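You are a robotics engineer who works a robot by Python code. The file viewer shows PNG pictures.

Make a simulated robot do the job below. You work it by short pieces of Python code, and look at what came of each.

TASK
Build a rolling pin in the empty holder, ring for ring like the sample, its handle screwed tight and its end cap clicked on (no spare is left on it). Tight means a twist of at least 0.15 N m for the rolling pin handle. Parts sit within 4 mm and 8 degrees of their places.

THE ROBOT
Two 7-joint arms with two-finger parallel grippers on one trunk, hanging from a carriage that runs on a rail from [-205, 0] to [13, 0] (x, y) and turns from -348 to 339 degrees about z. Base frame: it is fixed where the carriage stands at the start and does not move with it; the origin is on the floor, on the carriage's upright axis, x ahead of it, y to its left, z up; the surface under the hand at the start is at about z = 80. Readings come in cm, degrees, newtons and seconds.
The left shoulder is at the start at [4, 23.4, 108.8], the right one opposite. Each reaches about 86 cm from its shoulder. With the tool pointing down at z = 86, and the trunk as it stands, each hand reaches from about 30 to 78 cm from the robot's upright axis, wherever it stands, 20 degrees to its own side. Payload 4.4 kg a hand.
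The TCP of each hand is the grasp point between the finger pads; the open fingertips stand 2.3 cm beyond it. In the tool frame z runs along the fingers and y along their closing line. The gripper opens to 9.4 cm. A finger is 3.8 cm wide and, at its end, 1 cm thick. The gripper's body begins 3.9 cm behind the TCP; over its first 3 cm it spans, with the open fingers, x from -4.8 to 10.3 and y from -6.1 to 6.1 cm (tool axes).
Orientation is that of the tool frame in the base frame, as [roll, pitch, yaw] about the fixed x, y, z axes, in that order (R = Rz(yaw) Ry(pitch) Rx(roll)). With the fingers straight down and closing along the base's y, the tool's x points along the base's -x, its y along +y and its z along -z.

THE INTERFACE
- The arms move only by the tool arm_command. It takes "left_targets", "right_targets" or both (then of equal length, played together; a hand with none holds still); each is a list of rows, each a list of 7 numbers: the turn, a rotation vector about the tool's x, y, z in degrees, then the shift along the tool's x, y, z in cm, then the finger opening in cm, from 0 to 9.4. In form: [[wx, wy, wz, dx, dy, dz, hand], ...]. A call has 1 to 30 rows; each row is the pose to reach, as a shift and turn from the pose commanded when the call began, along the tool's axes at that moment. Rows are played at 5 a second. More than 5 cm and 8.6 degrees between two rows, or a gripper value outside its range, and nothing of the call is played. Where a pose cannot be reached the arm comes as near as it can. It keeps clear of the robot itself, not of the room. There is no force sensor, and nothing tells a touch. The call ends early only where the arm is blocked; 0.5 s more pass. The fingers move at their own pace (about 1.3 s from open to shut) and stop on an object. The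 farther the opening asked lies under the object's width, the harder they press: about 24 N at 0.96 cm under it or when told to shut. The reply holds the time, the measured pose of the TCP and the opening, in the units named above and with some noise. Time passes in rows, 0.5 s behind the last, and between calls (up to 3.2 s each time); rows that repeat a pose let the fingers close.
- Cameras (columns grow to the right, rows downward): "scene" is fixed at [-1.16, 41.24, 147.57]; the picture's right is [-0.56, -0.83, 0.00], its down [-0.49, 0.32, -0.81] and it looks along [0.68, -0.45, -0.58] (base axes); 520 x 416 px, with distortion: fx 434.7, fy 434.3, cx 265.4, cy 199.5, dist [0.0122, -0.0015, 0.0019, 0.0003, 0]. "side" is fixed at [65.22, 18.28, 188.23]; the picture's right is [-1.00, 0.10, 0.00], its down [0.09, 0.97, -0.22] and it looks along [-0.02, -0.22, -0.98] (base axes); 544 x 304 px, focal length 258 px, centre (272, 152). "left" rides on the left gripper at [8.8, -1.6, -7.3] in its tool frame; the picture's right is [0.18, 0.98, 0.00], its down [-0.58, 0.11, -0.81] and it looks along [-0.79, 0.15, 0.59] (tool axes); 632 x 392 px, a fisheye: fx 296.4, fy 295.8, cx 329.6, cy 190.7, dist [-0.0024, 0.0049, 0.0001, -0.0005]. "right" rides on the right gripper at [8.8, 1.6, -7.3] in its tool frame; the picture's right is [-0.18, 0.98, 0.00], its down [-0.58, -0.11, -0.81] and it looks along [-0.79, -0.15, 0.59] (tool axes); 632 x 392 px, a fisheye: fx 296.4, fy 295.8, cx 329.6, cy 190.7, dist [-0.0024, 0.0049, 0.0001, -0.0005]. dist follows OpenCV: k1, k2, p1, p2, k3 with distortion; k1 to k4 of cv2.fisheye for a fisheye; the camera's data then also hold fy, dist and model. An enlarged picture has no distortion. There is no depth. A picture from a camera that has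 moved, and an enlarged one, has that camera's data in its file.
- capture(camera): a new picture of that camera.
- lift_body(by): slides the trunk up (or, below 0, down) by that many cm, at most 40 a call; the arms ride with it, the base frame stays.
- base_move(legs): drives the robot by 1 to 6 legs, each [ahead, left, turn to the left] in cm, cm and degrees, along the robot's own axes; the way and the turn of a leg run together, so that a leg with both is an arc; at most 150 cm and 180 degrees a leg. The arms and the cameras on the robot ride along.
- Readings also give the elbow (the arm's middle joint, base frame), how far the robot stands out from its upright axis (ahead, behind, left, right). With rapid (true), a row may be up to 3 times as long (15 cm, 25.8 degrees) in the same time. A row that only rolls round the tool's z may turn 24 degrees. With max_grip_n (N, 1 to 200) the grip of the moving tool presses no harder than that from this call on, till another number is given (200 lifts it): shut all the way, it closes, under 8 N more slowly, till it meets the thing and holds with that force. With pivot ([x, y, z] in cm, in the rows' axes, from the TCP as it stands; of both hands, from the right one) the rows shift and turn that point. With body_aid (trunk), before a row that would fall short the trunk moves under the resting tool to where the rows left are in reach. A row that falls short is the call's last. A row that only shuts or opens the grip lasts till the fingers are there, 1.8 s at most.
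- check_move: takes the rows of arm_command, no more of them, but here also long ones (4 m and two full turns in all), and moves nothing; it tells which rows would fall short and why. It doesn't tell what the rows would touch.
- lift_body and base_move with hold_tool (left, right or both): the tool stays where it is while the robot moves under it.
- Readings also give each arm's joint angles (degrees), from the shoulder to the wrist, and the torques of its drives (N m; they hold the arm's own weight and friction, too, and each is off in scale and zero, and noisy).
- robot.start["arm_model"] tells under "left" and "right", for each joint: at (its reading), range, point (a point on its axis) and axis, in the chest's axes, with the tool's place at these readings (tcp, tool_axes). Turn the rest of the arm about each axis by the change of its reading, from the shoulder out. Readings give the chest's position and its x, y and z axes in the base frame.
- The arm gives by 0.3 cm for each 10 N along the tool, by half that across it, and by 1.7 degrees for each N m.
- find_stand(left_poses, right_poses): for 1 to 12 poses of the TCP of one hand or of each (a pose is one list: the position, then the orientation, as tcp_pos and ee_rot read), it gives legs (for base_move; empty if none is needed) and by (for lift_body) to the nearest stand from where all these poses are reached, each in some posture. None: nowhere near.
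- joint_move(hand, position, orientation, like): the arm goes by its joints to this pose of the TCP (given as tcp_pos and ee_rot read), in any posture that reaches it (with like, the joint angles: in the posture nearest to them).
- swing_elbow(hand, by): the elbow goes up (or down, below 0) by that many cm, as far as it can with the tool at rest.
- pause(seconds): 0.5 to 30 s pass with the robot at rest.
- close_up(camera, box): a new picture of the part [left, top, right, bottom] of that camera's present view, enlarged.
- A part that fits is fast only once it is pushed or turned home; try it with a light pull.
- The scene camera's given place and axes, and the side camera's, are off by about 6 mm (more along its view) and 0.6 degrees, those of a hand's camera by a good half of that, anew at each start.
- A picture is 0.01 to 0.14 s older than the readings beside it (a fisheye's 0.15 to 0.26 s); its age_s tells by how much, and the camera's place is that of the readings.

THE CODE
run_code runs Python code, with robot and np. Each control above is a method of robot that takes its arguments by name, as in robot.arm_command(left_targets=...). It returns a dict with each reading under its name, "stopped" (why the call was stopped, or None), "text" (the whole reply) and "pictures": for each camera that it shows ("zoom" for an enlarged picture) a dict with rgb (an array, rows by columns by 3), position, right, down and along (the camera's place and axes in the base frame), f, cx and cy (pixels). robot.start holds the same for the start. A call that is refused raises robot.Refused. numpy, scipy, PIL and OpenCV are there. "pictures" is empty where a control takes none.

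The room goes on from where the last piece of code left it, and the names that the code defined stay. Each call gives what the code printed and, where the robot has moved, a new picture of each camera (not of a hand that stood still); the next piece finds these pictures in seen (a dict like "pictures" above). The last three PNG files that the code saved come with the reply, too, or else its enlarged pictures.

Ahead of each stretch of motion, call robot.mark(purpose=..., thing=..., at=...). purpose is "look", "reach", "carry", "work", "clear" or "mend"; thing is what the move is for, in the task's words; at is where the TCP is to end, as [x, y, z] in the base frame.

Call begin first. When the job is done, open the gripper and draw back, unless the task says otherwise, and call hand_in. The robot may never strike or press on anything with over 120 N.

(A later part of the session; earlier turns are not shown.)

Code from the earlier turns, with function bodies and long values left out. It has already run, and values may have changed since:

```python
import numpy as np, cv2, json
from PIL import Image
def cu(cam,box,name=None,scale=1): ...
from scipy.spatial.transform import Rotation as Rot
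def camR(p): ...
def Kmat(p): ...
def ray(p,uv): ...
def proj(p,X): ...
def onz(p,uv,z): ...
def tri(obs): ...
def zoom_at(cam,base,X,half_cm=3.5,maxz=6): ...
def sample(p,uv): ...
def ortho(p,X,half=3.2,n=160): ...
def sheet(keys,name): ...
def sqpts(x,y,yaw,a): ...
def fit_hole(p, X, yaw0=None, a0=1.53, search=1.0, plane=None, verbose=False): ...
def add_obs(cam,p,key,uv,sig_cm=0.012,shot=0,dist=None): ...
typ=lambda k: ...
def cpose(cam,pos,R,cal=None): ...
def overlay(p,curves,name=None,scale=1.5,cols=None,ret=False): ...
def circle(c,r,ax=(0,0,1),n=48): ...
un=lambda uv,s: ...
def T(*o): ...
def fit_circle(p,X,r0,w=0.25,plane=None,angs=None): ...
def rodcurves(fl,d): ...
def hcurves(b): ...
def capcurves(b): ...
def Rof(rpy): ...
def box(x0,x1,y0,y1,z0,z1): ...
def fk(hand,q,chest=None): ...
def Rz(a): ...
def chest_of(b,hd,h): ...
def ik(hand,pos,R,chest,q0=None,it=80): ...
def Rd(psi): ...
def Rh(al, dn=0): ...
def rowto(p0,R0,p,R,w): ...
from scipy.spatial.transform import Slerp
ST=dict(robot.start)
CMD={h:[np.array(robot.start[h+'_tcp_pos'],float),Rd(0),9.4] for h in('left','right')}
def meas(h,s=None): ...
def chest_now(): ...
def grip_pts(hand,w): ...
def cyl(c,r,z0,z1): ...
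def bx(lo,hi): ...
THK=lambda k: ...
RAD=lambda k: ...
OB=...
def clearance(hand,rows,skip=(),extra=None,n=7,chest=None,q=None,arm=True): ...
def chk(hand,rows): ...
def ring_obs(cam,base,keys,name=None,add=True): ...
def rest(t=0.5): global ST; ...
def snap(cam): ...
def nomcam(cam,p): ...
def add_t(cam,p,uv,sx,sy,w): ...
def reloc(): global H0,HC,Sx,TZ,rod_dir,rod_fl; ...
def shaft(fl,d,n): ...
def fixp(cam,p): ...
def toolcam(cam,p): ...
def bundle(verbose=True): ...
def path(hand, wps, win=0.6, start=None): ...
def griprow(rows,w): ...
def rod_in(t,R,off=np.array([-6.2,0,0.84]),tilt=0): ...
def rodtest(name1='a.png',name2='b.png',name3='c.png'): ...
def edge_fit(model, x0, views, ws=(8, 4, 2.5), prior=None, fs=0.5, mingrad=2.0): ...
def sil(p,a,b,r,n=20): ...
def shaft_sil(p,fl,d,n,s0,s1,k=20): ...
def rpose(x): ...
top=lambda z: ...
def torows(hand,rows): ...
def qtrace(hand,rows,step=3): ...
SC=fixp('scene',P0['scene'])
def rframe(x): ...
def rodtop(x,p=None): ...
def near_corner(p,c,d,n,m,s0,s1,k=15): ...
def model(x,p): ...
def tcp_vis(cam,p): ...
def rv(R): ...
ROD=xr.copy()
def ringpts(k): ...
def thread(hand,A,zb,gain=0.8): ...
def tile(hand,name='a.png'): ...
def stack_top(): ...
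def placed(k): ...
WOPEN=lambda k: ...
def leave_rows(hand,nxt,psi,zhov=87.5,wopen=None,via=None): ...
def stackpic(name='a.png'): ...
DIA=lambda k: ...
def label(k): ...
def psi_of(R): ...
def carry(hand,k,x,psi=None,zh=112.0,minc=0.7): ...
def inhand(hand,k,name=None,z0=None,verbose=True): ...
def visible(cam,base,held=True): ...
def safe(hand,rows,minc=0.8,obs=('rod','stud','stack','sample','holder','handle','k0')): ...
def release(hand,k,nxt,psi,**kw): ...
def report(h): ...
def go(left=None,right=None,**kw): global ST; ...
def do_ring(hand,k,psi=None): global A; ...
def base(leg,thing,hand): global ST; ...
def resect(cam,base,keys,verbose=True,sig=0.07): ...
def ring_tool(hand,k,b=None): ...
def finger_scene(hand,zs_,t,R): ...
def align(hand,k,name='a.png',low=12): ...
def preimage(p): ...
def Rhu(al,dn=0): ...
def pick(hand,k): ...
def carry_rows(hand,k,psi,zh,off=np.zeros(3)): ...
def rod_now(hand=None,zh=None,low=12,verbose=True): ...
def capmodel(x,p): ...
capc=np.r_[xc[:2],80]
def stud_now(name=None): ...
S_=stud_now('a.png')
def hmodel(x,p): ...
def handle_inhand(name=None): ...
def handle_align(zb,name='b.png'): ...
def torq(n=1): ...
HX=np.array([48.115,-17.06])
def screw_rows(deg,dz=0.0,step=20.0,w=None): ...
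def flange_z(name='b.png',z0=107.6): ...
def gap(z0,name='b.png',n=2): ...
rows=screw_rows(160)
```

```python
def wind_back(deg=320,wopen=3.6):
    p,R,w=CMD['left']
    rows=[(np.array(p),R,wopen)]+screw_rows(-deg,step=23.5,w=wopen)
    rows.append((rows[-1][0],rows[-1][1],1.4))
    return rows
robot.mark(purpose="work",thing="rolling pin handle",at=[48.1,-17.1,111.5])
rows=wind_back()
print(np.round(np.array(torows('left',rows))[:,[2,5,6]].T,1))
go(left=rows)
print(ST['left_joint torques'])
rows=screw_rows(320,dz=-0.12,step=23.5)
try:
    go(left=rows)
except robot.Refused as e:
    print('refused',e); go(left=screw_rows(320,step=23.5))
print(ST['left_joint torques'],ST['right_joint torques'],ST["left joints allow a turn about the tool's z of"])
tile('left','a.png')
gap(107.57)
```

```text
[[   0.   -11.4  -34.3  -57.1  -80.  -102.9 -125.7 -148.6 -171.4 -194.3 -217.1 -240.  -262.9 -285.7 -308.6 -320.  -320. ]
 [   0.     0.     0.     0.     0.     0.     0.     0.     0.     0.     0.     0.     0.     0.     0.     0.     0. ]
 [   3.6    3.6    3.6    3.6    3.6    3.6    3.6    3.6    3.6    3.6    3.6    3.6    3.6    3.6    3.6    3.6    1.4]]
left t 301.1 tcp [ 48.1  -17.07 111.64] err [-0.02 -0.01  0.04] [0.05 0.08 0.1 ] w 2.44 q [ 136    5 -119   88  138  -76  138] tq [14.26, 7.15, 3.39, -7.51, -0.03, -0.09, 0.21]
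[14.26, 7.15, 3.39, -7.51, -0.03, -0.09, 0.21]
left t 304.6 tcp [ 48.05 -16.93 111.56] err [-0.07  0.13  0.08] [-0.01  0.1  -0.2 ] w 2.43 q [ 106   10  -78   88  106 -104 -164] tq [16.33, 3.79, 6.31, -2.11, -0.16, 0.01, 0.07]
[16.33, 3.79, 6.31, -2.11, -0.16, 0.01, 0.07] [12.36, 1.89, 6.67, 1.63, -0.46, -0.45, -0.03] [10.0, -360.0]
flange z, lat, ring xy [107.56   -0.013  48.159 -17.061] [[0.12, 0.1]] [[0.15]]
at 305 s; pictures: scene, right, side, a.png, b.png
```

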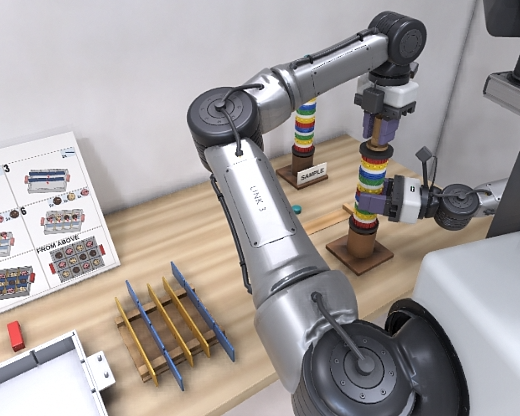

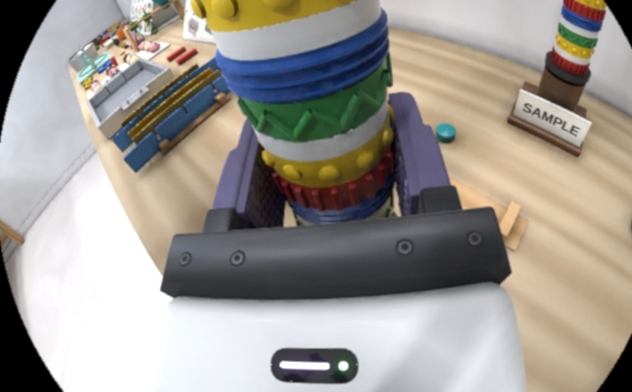

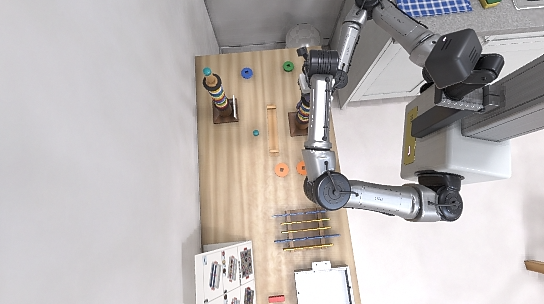

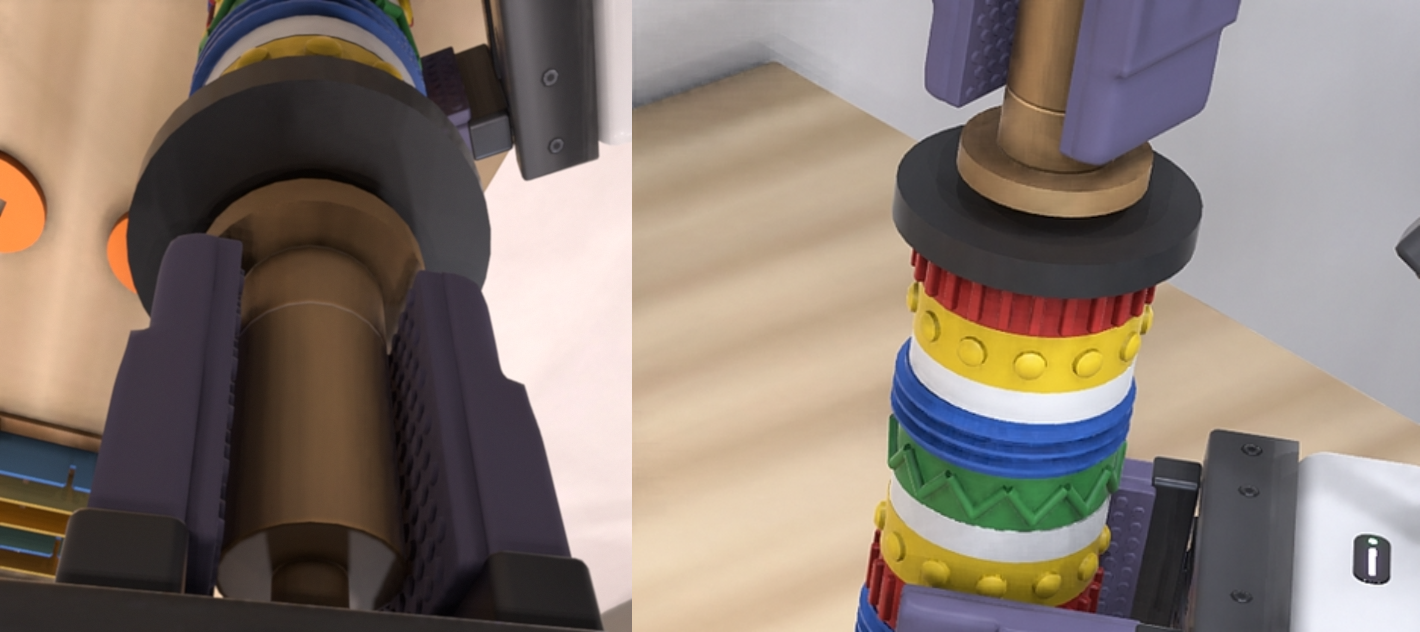

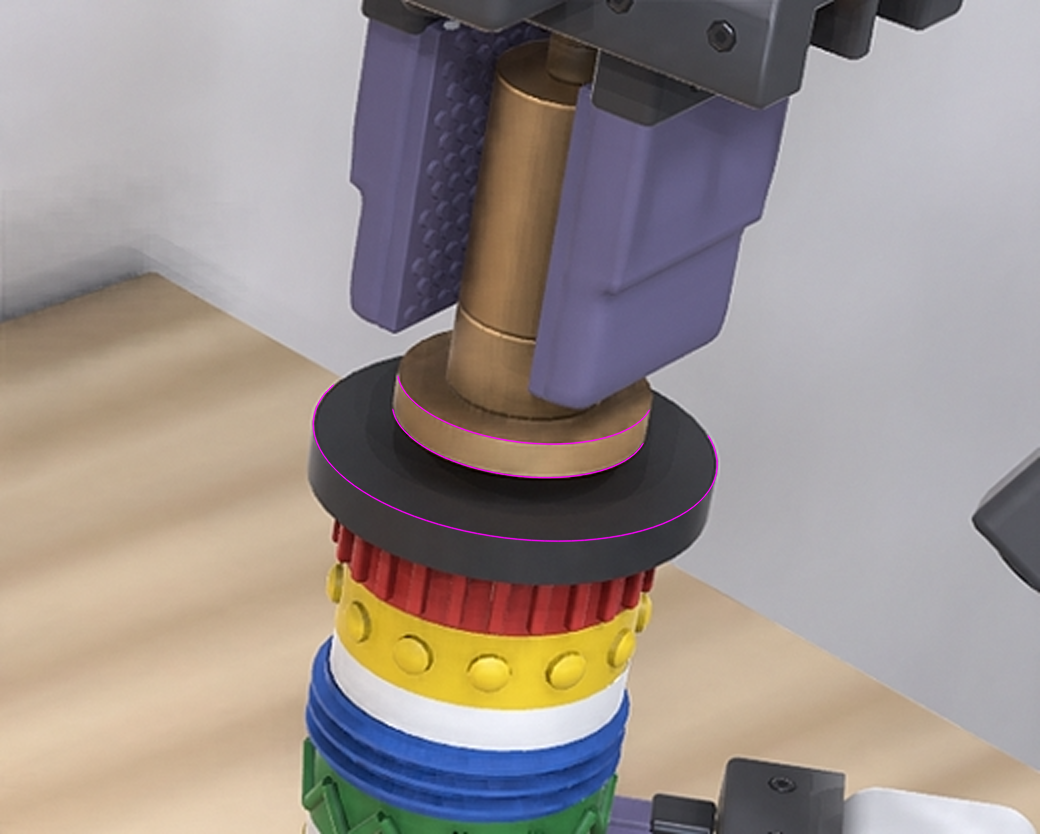

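```python
robot.mark(purpose="work",thing="rolling pin handle",at=[48.1,-17.1,111.4])
go(left=wind_back())
print(ST['left_elbow'])
go(left=screw_rows(320,dz=-0.12,step=23.5))
print(ST['left_joint torques'],ST['right_joint torques'],ST["left joints allow a turn about the tool's z of"])
tile('left','a.png')
gap(107.45)
```

```text
left t 309.1 tcp [ 48.07 -16.9  111.53] err [-0.05  0.16  0.05] [-0.17  0.11  0.1 ] w 2.42 q [ 135    5 -118   88  138  -76  139] tq [14.73, 6.52, 3.79, -7.91, 0.01, -0.18, 0.16]
[40.79, 14.37, 133.53]
left t 312.5 tcp [ 48.13 -16.94 111.4 ] err [0.02 0.12 0.04] [0.07 0.21 0.  ] w 2.42 q [ 105    9  -78   88  105 -105 -164] tq [16.9, 2.57, 5.58, -2.54, 0.04, -0.07, 0.23]
[16.9, 2.57, 5.58, -2.54, 0.04, -0.07, 0.23] [12.44, 1.82, 6.69, 1.72, -0.32, -0.46, -0.07] [10.0, -360.0]
flange z, lat, ring xy [107.438  -0.015  48.169 -17.078] [[0.08, 0.09]] [[0.14]]
at 313 s; pictures: scene, right, side, a.png, b.png
```

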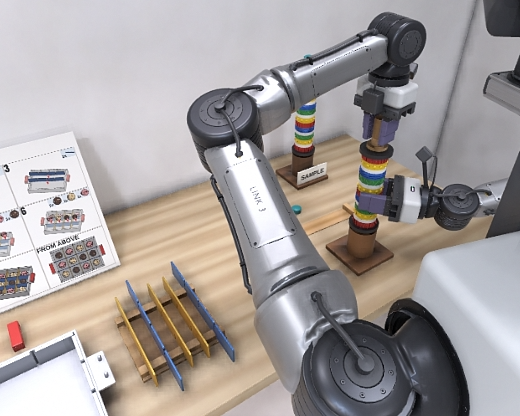

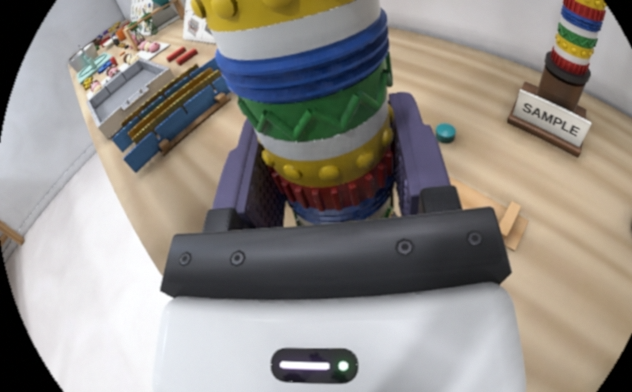

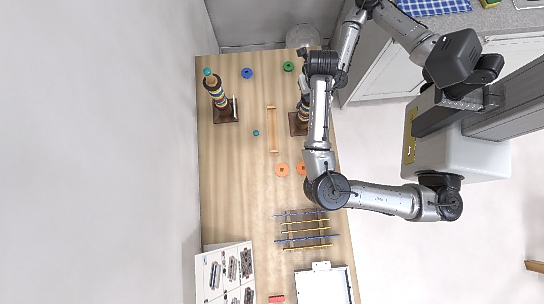

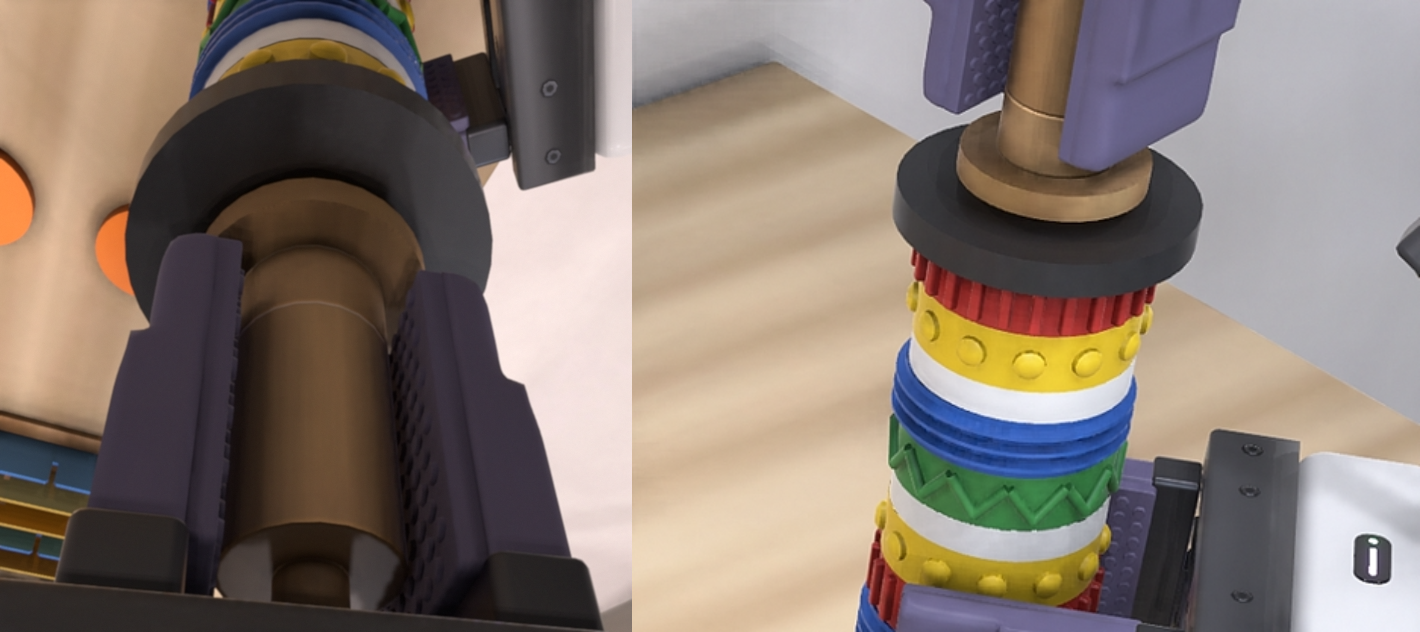

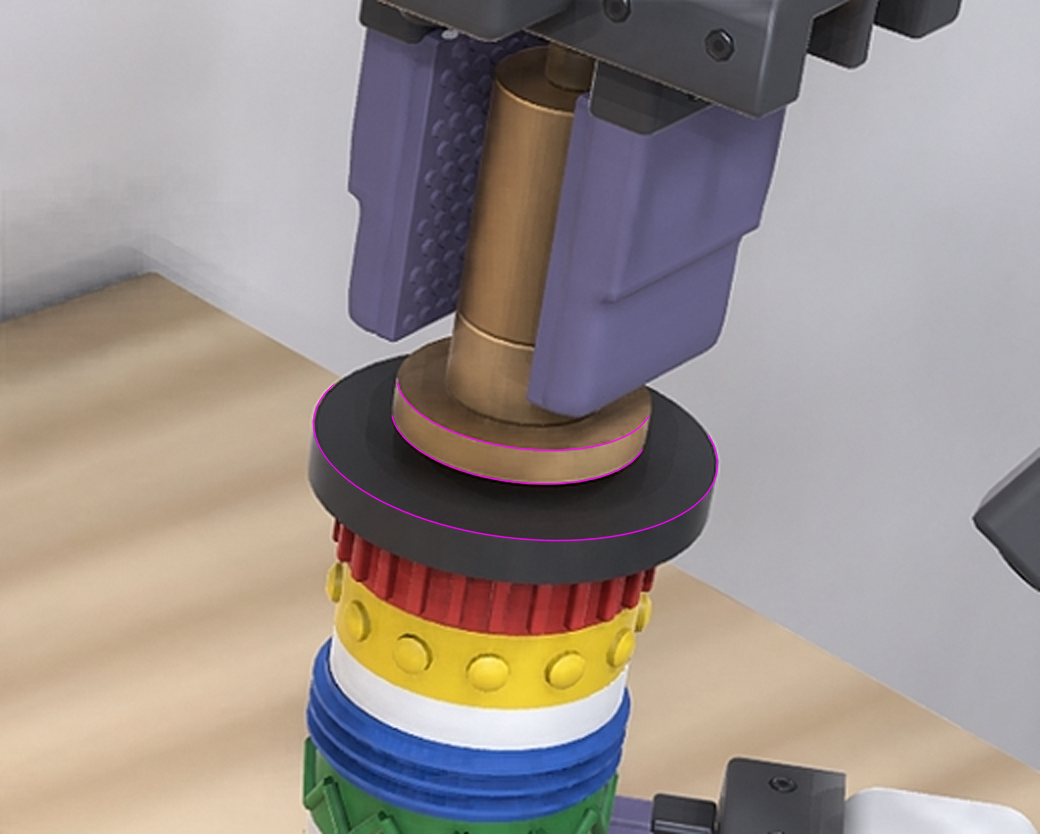

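```python
robot.mark(purpose="work",thing="rolling pin handle",at=[48.1,-17.1,111.25])
go(left=wind_back())
def tq7(): return ST['left_joint torques'][6]
for k in range(2):
    go(left=screw_rows(160,dz=-0.06,step=23.0))
    print('tq7',tq7(),'right',ST['right_joint torques'])
    if tq7()<-0.12: break
tile('left','a.png')
gap(107.33)
```

```text
left t 317.5 tcp [ 48.11 -16.98 111.38] err [-0.01  0.08  0.02] [-0.05 -0.08 -0.1 ] w 2.43 q [ 135    5 -118   88  137  -75  139] tq [15.79, 5.97, 2.94, -7.36, -0.02, -0.04, 0.1]
left t 319.5 tcp [ 48.29 -17.02 111.39] err [0.17 0.04 0.09] [-0.08  0.12  0.1 ] w 2.42 q [115  10 -91  88 115 -94  -7] tq [16.51, 4.77, 5.7, -3.04, -0.16, -0.29, 0.18]
tq7 0.18 right [12.35, 2.32, 7.02, 1.41, -0.37, -0.5, -0.03]
left t 321.5 tcp [ 48.09 -16.89 111.3 ] err [-0.02  0.17  0.06] [-0.2  -0.03  0.1 ] w 2.42 q [ 105   10  -78   88  105 -104 -164] tq [17.09, 3.34, 5.39, -1.61, 0.06, -0.17, 0.11]
tq7 0.11 right [12.01, 2.2, 6.84, 1.62, -0.49, -0.6, 0.0]
flange z, lat, ring xy [107.293   0.014  48.136 -17.063] [[0.08, 0.12]] [[0.14]]
at 322 s; pictures: scene, right, side, a.png, b.png
```

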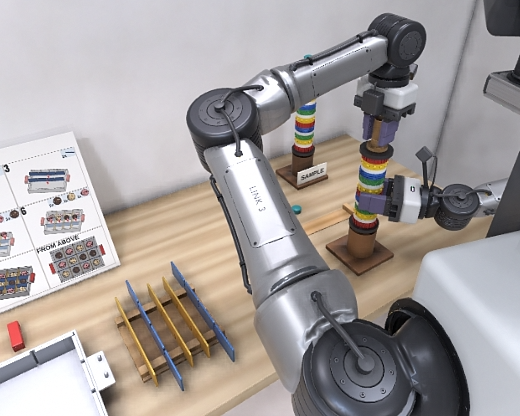

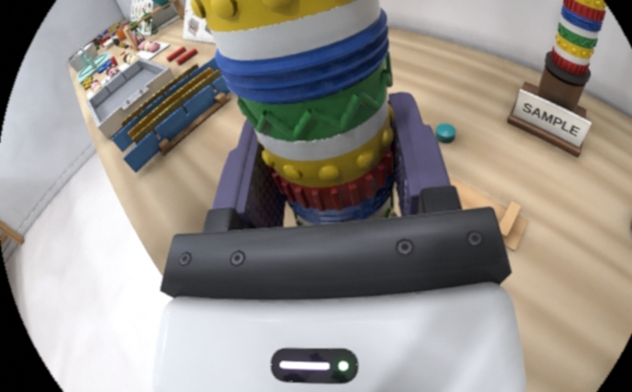

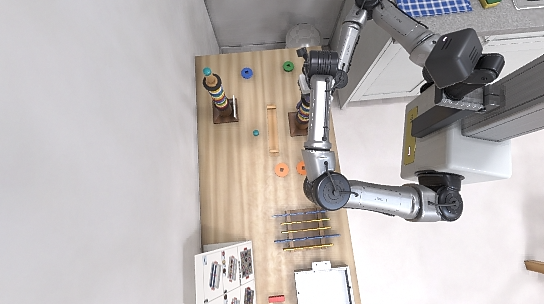

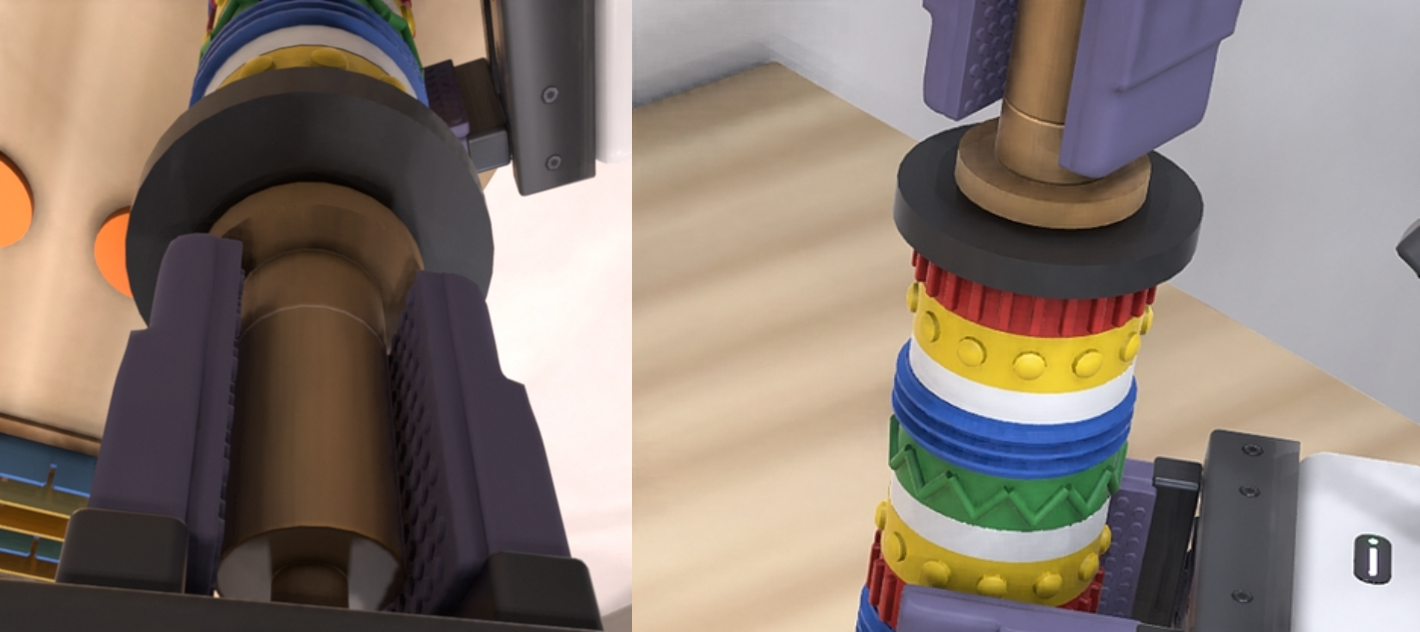

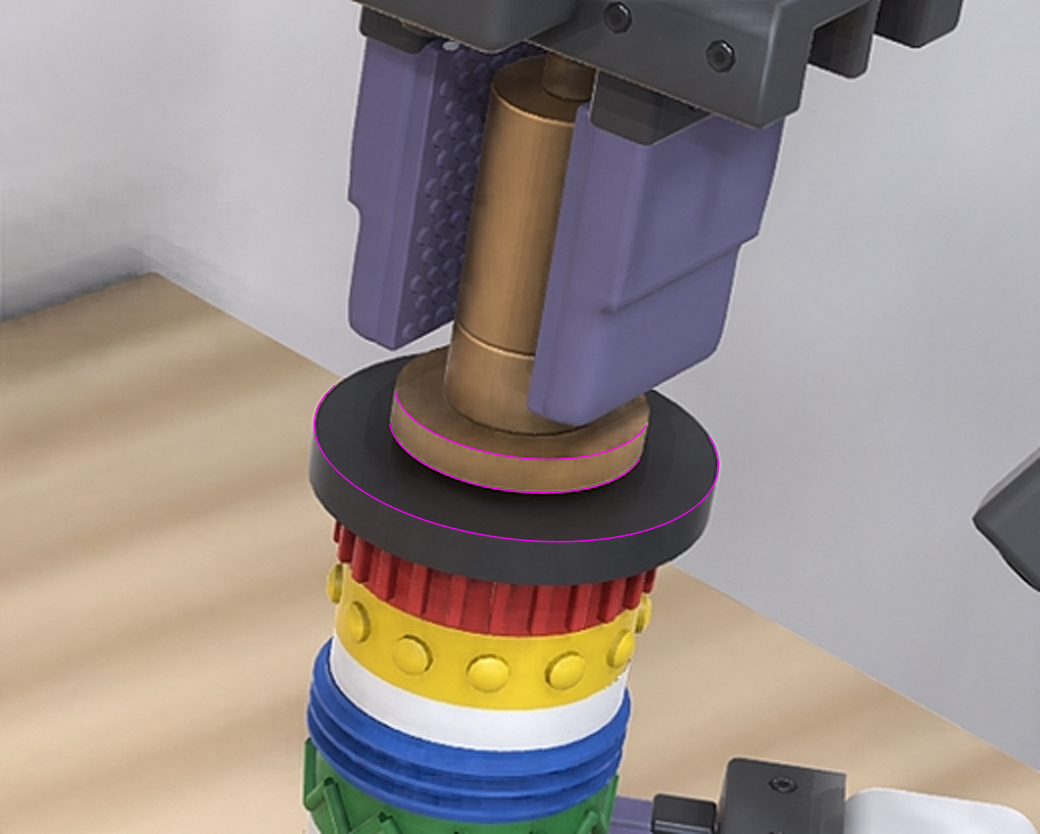

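```python
robot.mark(purpose="work",thing="rolling pin handle",at=[48.1,-17.1,111.15])
go(left=wind_back())
for k in range(4):
    go(left=screw_rows(80,dz=-0.03,step=20.0))
    print('tq7',tq7(),'right',ST['right_joint torques'])
    if tq7()<-0.05: break
tile('left','a.png')
gap(107.22)
```

```text
left t 326.3 tcp [ 48.11 -16.9  111.34] err [-0.01  0.16  0.1 ] [0.16 0.25 0.2 ] w 2.42 q [ 135    5 -118   88  138  -75  139] tq [14.78, 6.38, 3.75, -7.3, 0.05, -0.15, 0.18]
left t 327.7 tcp [ 48.1  -16.91 111.31] err [-0.02  0.15  0.1 ] [-0.04 -0.09 -0.  ] w 2.39 q [ 124    9 -103   88  124  -85   68] tq [15.71, 5.37, 5.78, -5.53, 0.06, -0.19, 0.26]
tq7 0.26 right [13.09, 2.13, 6.69, 0.76, -0.17, -0.62, -0.04]
left t 329.0 tcp [ 48.08 -16.92 111.28] err [-0.04  0.14  0.1 ] [-0.12 -0.08  0.1 ] w 2.43 q [115  10 -91  88 114 -94  -7] tq [16.36, 4.49, 5.79, -3.27, -0.04, -0.08, -0.02]
tq7 -0.02 right [12.05, 2.46, 7.16, 0.55, -0.36, -0.54, -0.03]
left t 330.5 tcp [ 48.16 -16.96 111.2 ] err [0.04 0.1  0.05] [-0.29  0.21  0.5 ] w 2.44 q [ 109   10  -83   88  108 -101  -84] tq [16.05, 3.26, 5.47, -1.22, 0.16, -0.27, -0.2]
tq7 -0.2 right [11.95, 2.84, 6.86, 1.21, -0.46, -0.5, -0.01]
flange z, lat, ring xy [107.23    0.007  48.085 -17.048] [[0.12, 0.12]] [[0.11]]
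at 330 s; pictures: scene, right, left, side, a.png, b.png
```

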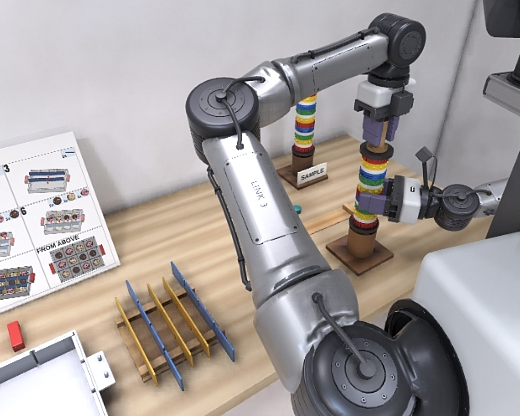

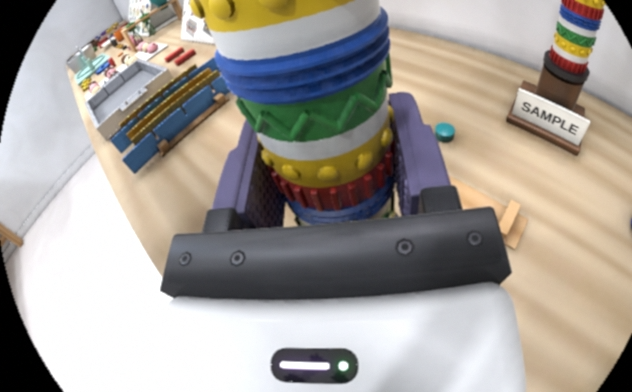

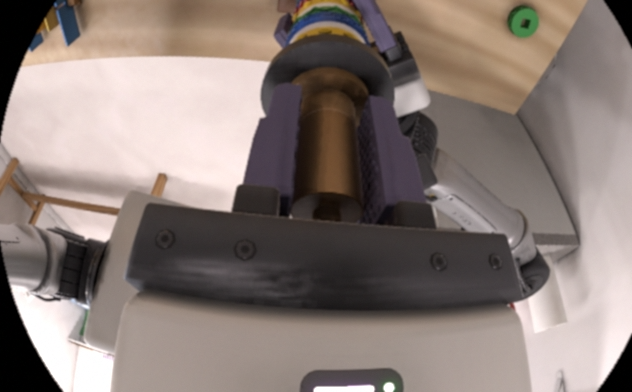

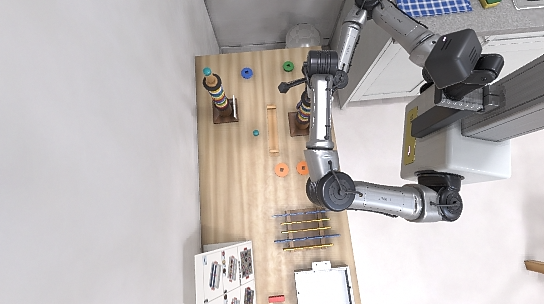

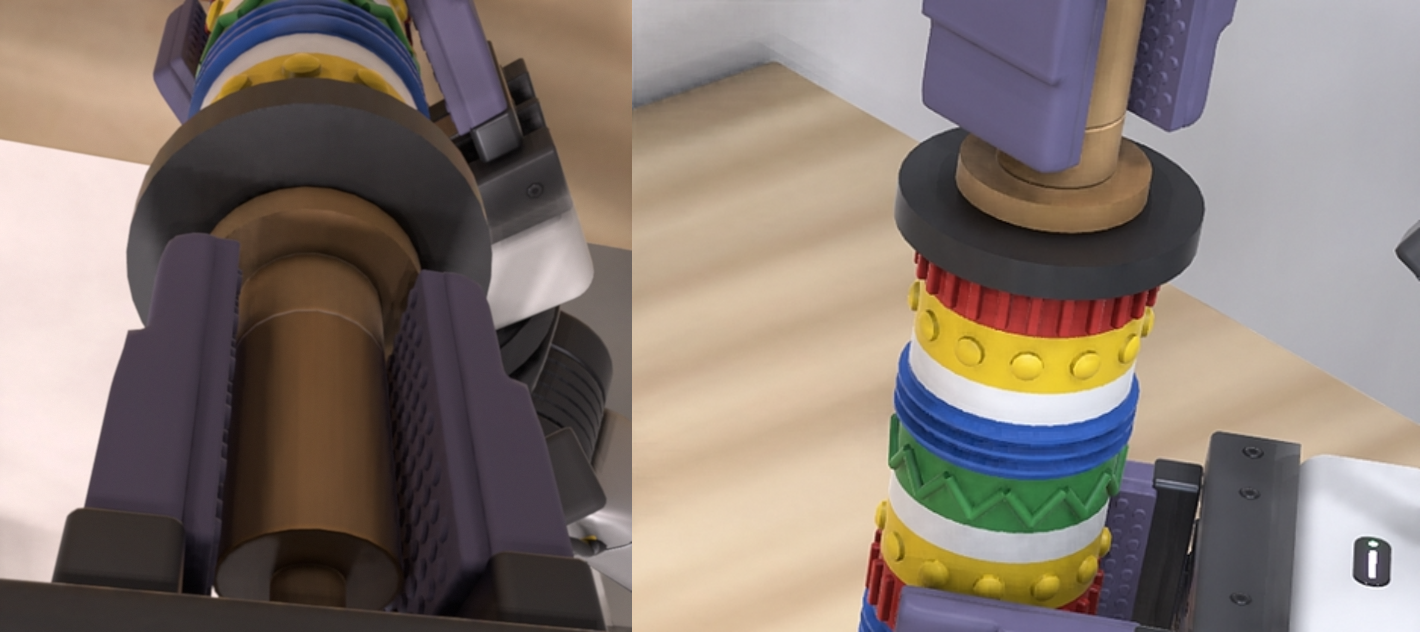

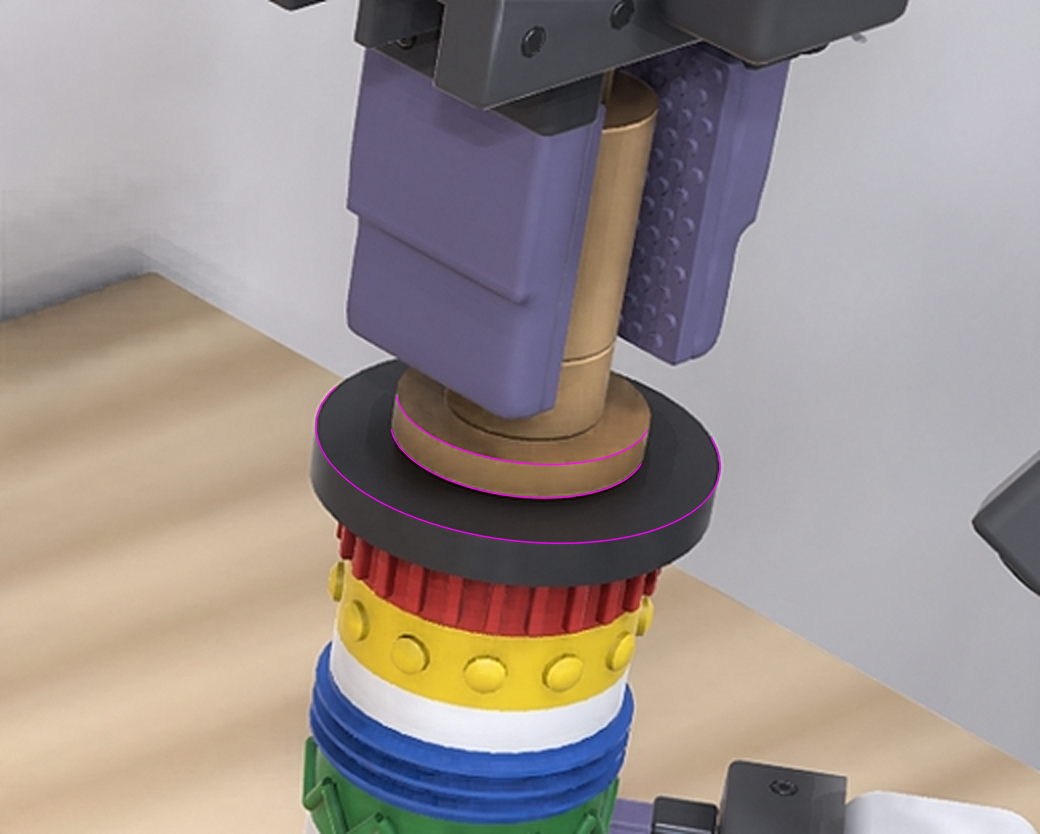

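```python
T=[];E=[]
for i in range(10):
    r=robot.capture(camera='side')
    if 'left_joint torques' in r:
        T.append(r['left_joint torques']+r['right_joint torques']); E.append(r['left_ee_rot'][2])
print(r.keys()); 
if T: print(np.round(np.array(T)[:,6],2),np.round(np.mean(T,0),2),E, psi_of(CMD['left'][1]))
```

```text
dict_keys(['stopped', 'text', 'taken', 'pictures'])
at 330 s; pictures: none, as the robot has not moved
```

```python
T=[];E=[]
for i in range(3):
    rest(); T.append(ST['left_joint torques']+ST['right_joint torques']); E.append(ST['left_ee_rot'][2])
print(np.round(np.array(T)[:,6],2),np.round(np.mean(T,0),2),E, psi_of(CMD['left'][1]))
```

```text
[-0.1  -0.17 -0.08] [16.83  3.42  5.9  -1.64  0.16 -0.26 -0.12 12.23  2.58  6.36  0.87 -0.41 -0.55 -0.02] [-1.6, -1.6, -1.6] 178.00000000000003
at 332 s; pictures: scene, right, side
```

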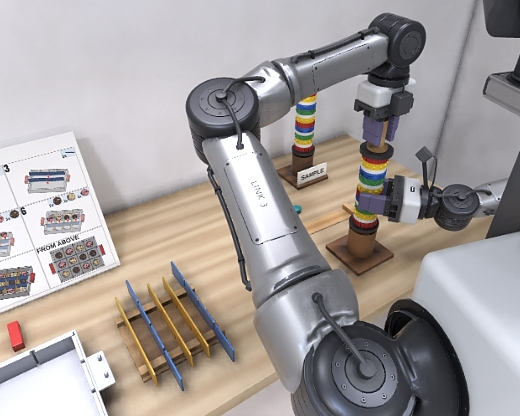

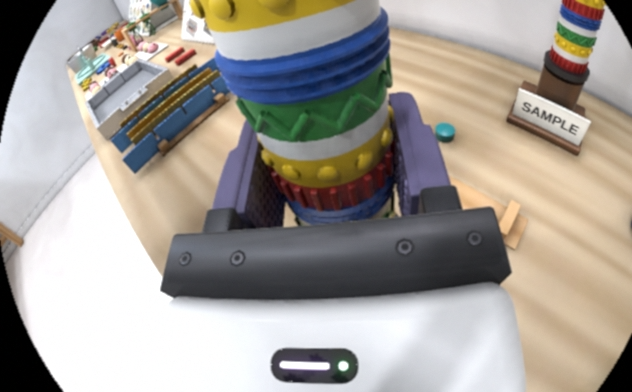

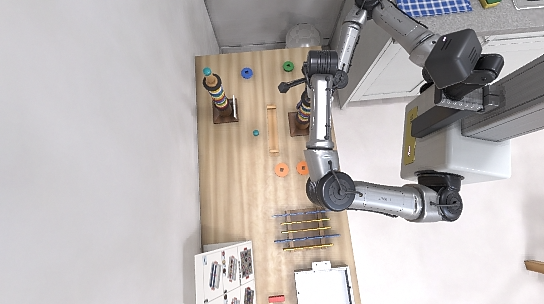

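```python
print(OB, capc)
cu('right',[420,105,470,155],'a.png')
cu('scene',[280,190,320,225],'b.png')
```

```text
{'table': <function bx.<locals>.f at 0x7f2669db47c0>, 'plate': <function bx.<locals>.f at 0x7f2669db4860>, 'holder': <function cyl.<locals>.f at 0x7f2669db4c20>, 'sample': <function cyl.<locals>.f at 0x7f2669db49a0>, 'splate': <function bx.<locals>.f at 0x7f2669db4a40>, 'cap': <function cyl.<locals>.f at 0x7f2669e614e0>, 'cradle': <function bx.<locals>.f at 0x7f2669db4cc0>, 'rack': <function bx.<locals>.f at 0x7f2669d92480>, 'board': <function bx.<locals>.f at 0x7f2669db4e00>, 'counter': <function bx.<locals>.f at 0x7f2669db4ea0>, 'wall': <function bx.<locals>.f at 0x7f2669db4f40>, 'B1': <function cyl.<locals>.f at 0x7f2669db4fe0>, 'G1': <function cyl.<locals>.f at 0x7f2669db5120>, 'O1': <function cyl.<locals>.f at 0x7f2669db56c0>, 'O2': <function cyl.<locals>.f at 0x7f2669db5760>, 'rod': <function cyl.<locals>.f at 0x7f2669e25800>, 'stud': <function cyl.<locals>.f at 0x7f2669e25a80>, 'stack': <function cyl.<locals>.f at 0x7f2669e62f20>, 'k0': <function cyl.<locals>.f at 0x7f2669db5620>, 'rail': <function bx.<locals>.f at 0x7f2669e27c40>, 'ktop': <function cyl.<locals>.f at 0x7f2669e61a80>} [ 68.279 -14.488  80.   ]
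7.95 times; it has an f, cx and cy of its own (632, 632, 3)
11.91 times; it has an f, cx and cy of its own (417, 520, 3)
at 332 s; pictures: a.png, b.png
```

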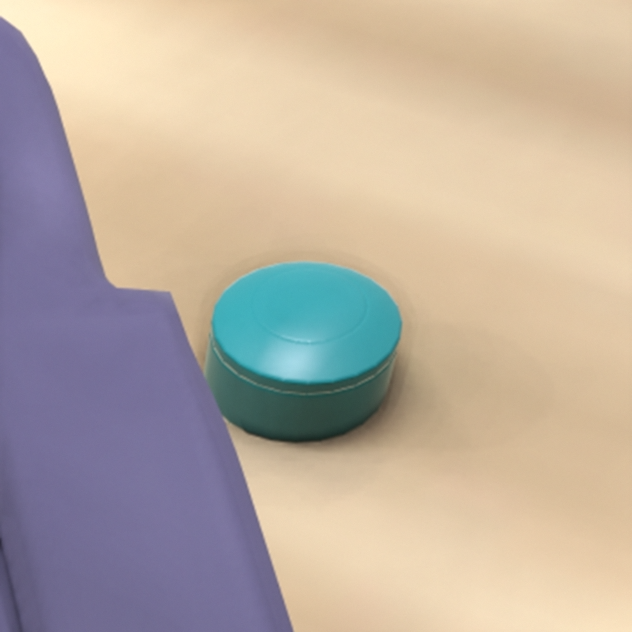

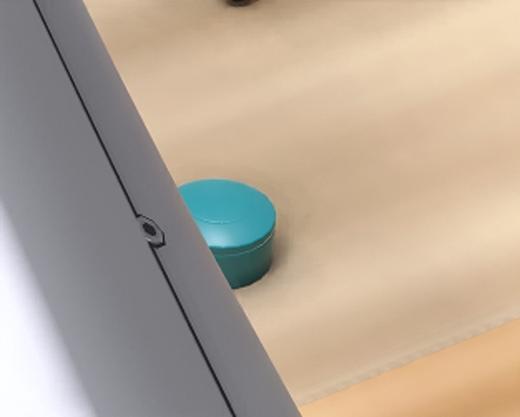

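```python
OB['mhandle']=cyl(HX,1.25,107.2,114.0); OB['flange']=cyl(HX,2.0,107.2,107.85)
def cap_rows(psi,zhov=86.0,w=4.0):
    p,R,_=CMD['left']; tg=np.r_[capc[:2],zhov]; d=tg[:2]-p[:2]; d/=np.linalg.norm(d); R2=Rd(psi); sl=Slerp([0,1],Rot.from_matrix([R,R2]))
    wps=[(np.r_[p[:2]+d*.2,117.9],None,w,12),(np.r_[p[:2]+d*10+[0,1.0],117.4],sl(.3).as_matrix(),w,18),(np.r_[tg[:2]-d*2+[0,1.0],104],sl(.8).as_matrix(),w,20),(tg+[0,0,3],R2,w,20),(tg,None,None,12)]
    return [(p,R,w)]+path('left',wps,win=0.7,start=(p,R,w))
for psi in (178,195,210):
    rows=cap_rows(psi); print(psi)
    clearance('left',rows+[(np.r_[capc[:2],82.45],Rd(psi),4.0)],n=9)
rows=cap_rows(195); chk('left',rows); qtrace('left',rows)
```

```text
178
21 rows; clear: [('table', (0.15, 'finger', 20)), ('mhandle', (0.71, 'finger', 4)), ('cap', (0.75, 'finger', 20)), ('flange', (1.0, 'finger', 0)), ('stud', (1.5, 'finger', 0)), ('other', (1.55, 'finger', 0)), ('ktop', (1.75, 'finger', 0)), ('rod', (1.92, 'finger', 0)), ('stack', (2.55, 'finger', 0))] other (1.55, 'finger', 0)
  q end [  90.    5. -111.   52.  103.  -74. -121.] elbow [ 50.  12. 107.] ikerr 0.0
195
21 rows; clear: [('table', (0.15, 'finger', 20)), ('mhandle', (0.71, 'finger', 4)), ('cap', (0.75, 'finger', 20)), ('flange', (1.0, 'finger', 0)), ('stud', (1.5, 'finger', 0)), ('other', (1.55, 'finger', 0)), ('ktop', (1.75, 'finger', 0)), ('rod', (1.92, 'finger', 0)), ('splate', (2.15, 'body', 20))] other (1.55, 'finger', 0)
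  q end [  90.    5. -111.   52.  103.  -74. -104.] elbow [ 50.  12. 107.] ikerr 0.0
210
21 rows; clear: [('table', (0.15, 'finger', 20)), ('mhandle', (0.71, 'finger', 4)), ('cap', (0.75, 'finger', 20)), ('flange', (1.0, 'finger', 0)), ('stud', (1.5, 'finger', 0)), ('other', (1.55, 'finger', 0)), ('ktop', (1.75, 'finger', 0)), ('rod', (1.92, 'finger', 0)), ('cradle', (2.24, 'finger', 20))] other (1.55, 'finger', 0)
  q end [  90.    5. -111.   52.  103.  -74.  -89.] elbow [ 50.  12. 107.] ikerr 0.0
check: every row is in reach
   0 [ 48.1 -17.1 111.1] [119.  10. -96.  88. 118. -90. -89.] 0.0 [ 47.  16. 126.]
   3 [ 48.2 -17.  113.8] [ 125.    9. -101.   85.  125.  -89.  -93.] 0.0 [ 45.  15. 129.]
   6 [ 52.4 -16.1 117.7] [ 128.    8. -105.   75.  128.  -92. -101.] 0.0 [ 44.  15. 131.]
   9 [ 60.6 -14.5 113.2] [ 123.    8. -111.   65.  126.  -90. -107.] 0.0 [ 46.  15. 127.]
   12 [ 66.  -13.9 103.4] [ 111.    8. -111.   60.  117.  -86. -105.] 0.0 [ 49.  14. 121.]
   15 [ 67.8 -14.3  92.2] [ 100.    7. -111.   57.  109.  -79. -103.] 0.0 [ 50.  13. 114.]
   18 [ 68.3 -14.5  86.1] [  94.    6. -111.   54.  105.  -76. -103.] 0.0 [ 51.  12. 110.]
   19 [ 68.3 -14.5  86. ] [  94.    6. -111.   54.  105.  -76. -103.] 0.0 [ 51.  12. 109.]
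at 332 s; pictures: scene, side
```

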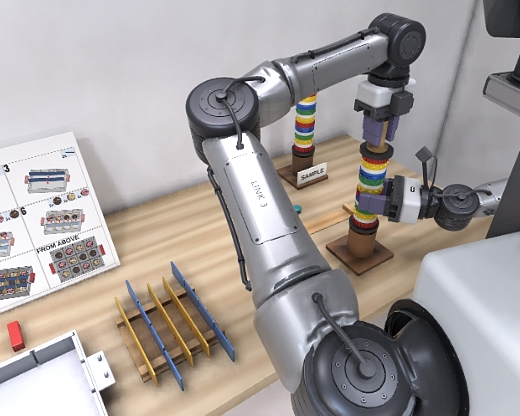

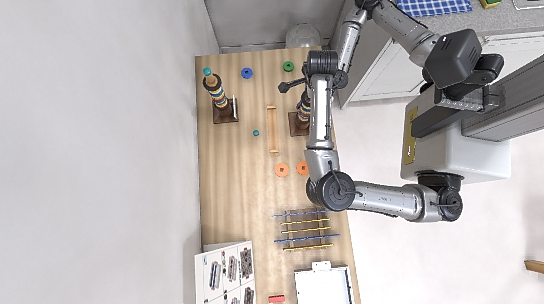

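```python
PSC=195
rows=cap_rows(PSC)
clearance('left',rows[7:],n=9)
P=[np.vstack(list(grip_pts('left',w).values()))@R.T+p for p,R,w in rows[7:]]
m={o:round(min(OB[o](q).min() for q in P),1) for o in ('sample','mhandle','stack','ktop')}; print(m)
assert min(m.values())>1.2
robot.mark(purpose="reach",thing="end cap",at=[68.3,-14.5,82.45])
go(left=rows)
rest()
tile('left','a.png')
```

```text
13 rows; clear: [('cap', (2.51, 'finger', 12)), ('cradle', (3.5, 'finger', 12)), ('table', (3.7, 'finger', 12)), ('splate', (4.01, 'finger', 11)), ('mhandle', (4.5, 'finger', 0)), ('sample', (7.37, 'wrist', 11)), ('flange', (8.04, 'finger', 0)), ('stud', (8.23, 'finger', 0)), ('ktop', (8.3, 'finger', 0))] other (10.91, 'wrist', 12)
  q end [  94.    6. -111.   54.  105.  -76. -103.] elbow [ 51.  12. 109.] ikerr 0.0
{'sample': np.float64(7.8), 'mhandle': np.float64(4.5), 'stack': np.float64(9.2), 'ktop': np.float64(8.3)}
left t 336.7 tcp [ 68.3  -14.45  85.84] err [ 0.02  0.04 -0.16] [-0.32  0.02 -0.1 ] w 4.0 q [  88    8  -99   55   94  -81 -102] tq [21.03, 1.25, 4.43, 0.04, -0.06, 0.01, 0.25]
at 337 s; pictures: scene, right, left, side, a.png
```

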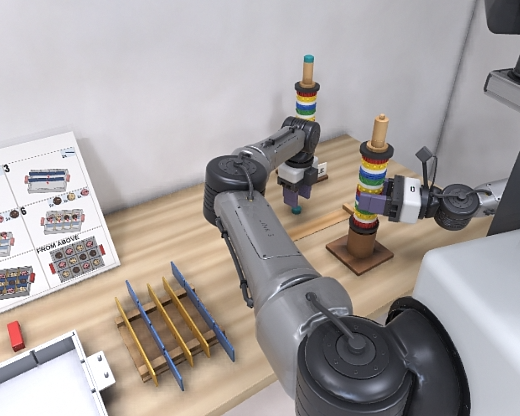

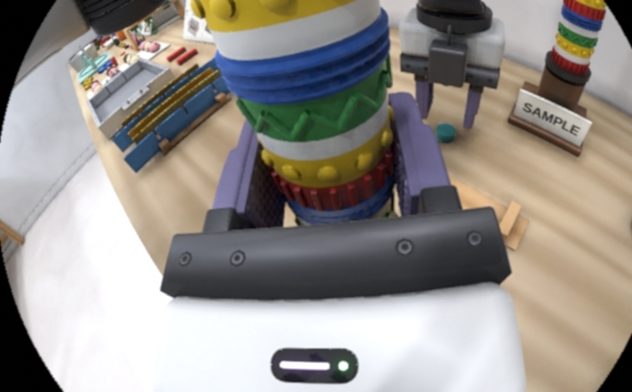

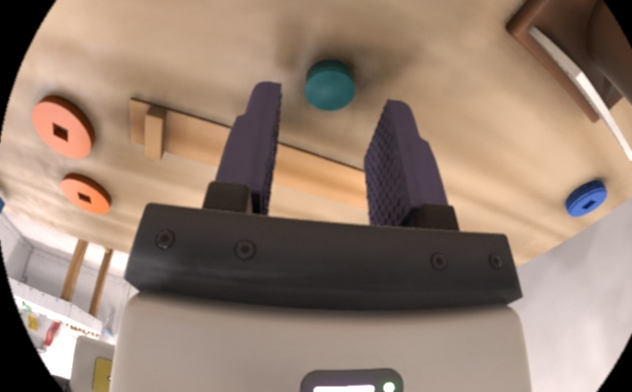

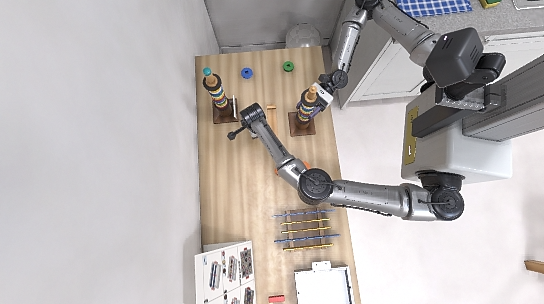

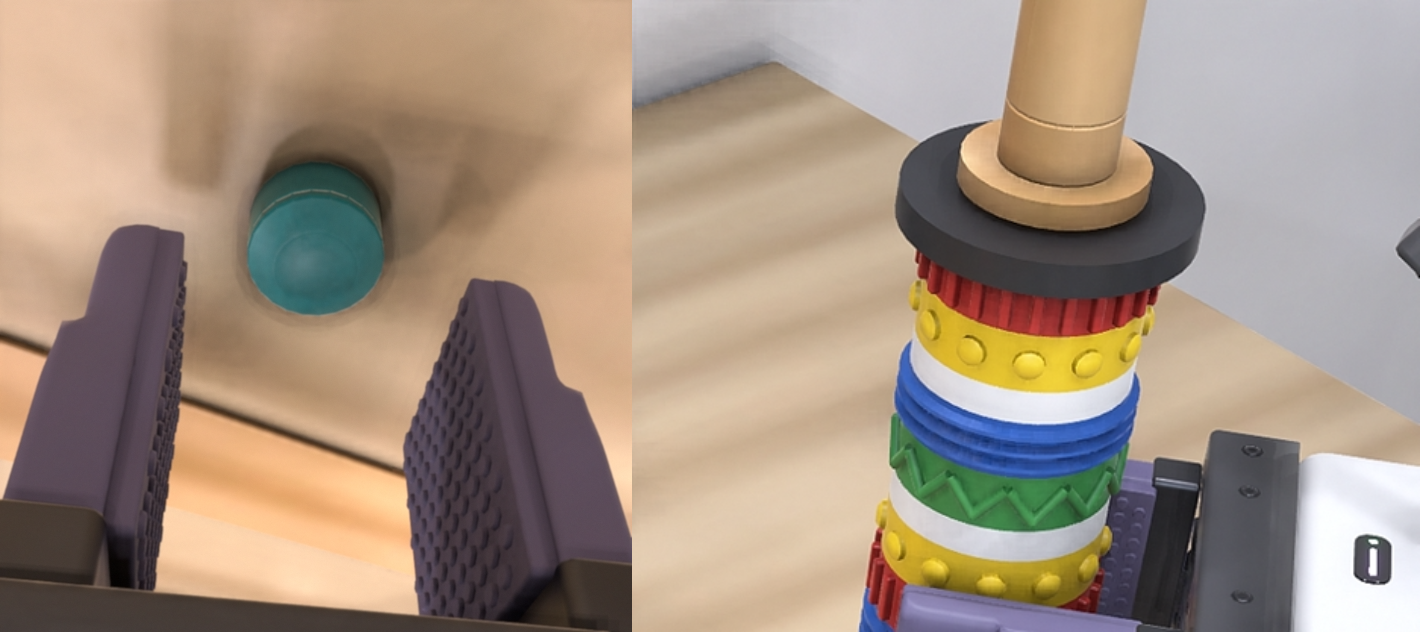

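```python
pl=snap('left'); resect('left',pl,['O2','O1','B1']); t,R=tcp_vis('left',pl); print('tcp vis',t,'cmd',CMD['left'][0],'meas',ST['left_tcp_pos'])
zb=fixp('left',robot.close_up(camera='left',box=[280,40,380,140])['pictures']['zoom'])
def arcs(p,c,r,a0,a1,k=30):
    c=np.array(c,float); az=np.arctan2(*(p['position']-c)[1::-1]); an=az+np.radians(np.linspace(a0,a1,k)); return c+r*np.c_[np.cos(an),np.sin(an),0*an]
def cm(x,p): return [arcs(p,[x[0],x[1],80],x[2],-60,60),arcs(p,[x[0],x[1],80+x[3]],x[2],95,265)]
x,sd,res=edge_fit(cm,np.r_[capc[:2],1.24,1.1],[zb],ws=(10,5,2)); print(x,sd,res,capc)
A=overlay(zb,cm(x,zb),scale=1,ret=True)
print('cap - tcp (vis)',x[:2]-t[:2])
capfit=x.copy(); captcp=t.copy()
a=fixp('scene',zoom_at('scene',SC,np.r_[HX,111],3.5)); s=fixp('scene',zoom_at('scene',SC,np.r_[80.8,-25.9,111],3.5))
Image.fromarray(A).save('a.png')
Image.fromarray(np.hstack([a['rgb'],s['rgb']])).resize((1664,667),Image.LANCZOS).save('b.png')
gap(107.23,'c.png')
```

```text
resect ['O2', 'O1', 'B1'] [-0.065 -0.079 -0.213  0.064 -0.068  0.11 ] max res 0.012
tcp vis [ 68.247 -14.403  85.982] cmd [ 68.279 -14.488  86.   ] meas [68.28, -14.47, 85.87]
[ 68.282 -14.548   1.262   1.021] [0.004 0.003 0.004 0.012] [[0.57, 0.55]] [ 68.279 -14.488  80.   ]
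cap - tcp (vis) [ 0.035 -0.145]
flange z, lat, ring xy [107.244   0.008  48.114 -17.107] [[0.1, 0.05]] [[0.08]]
at 337 s; pictures: a.png, b.png, c.png
```

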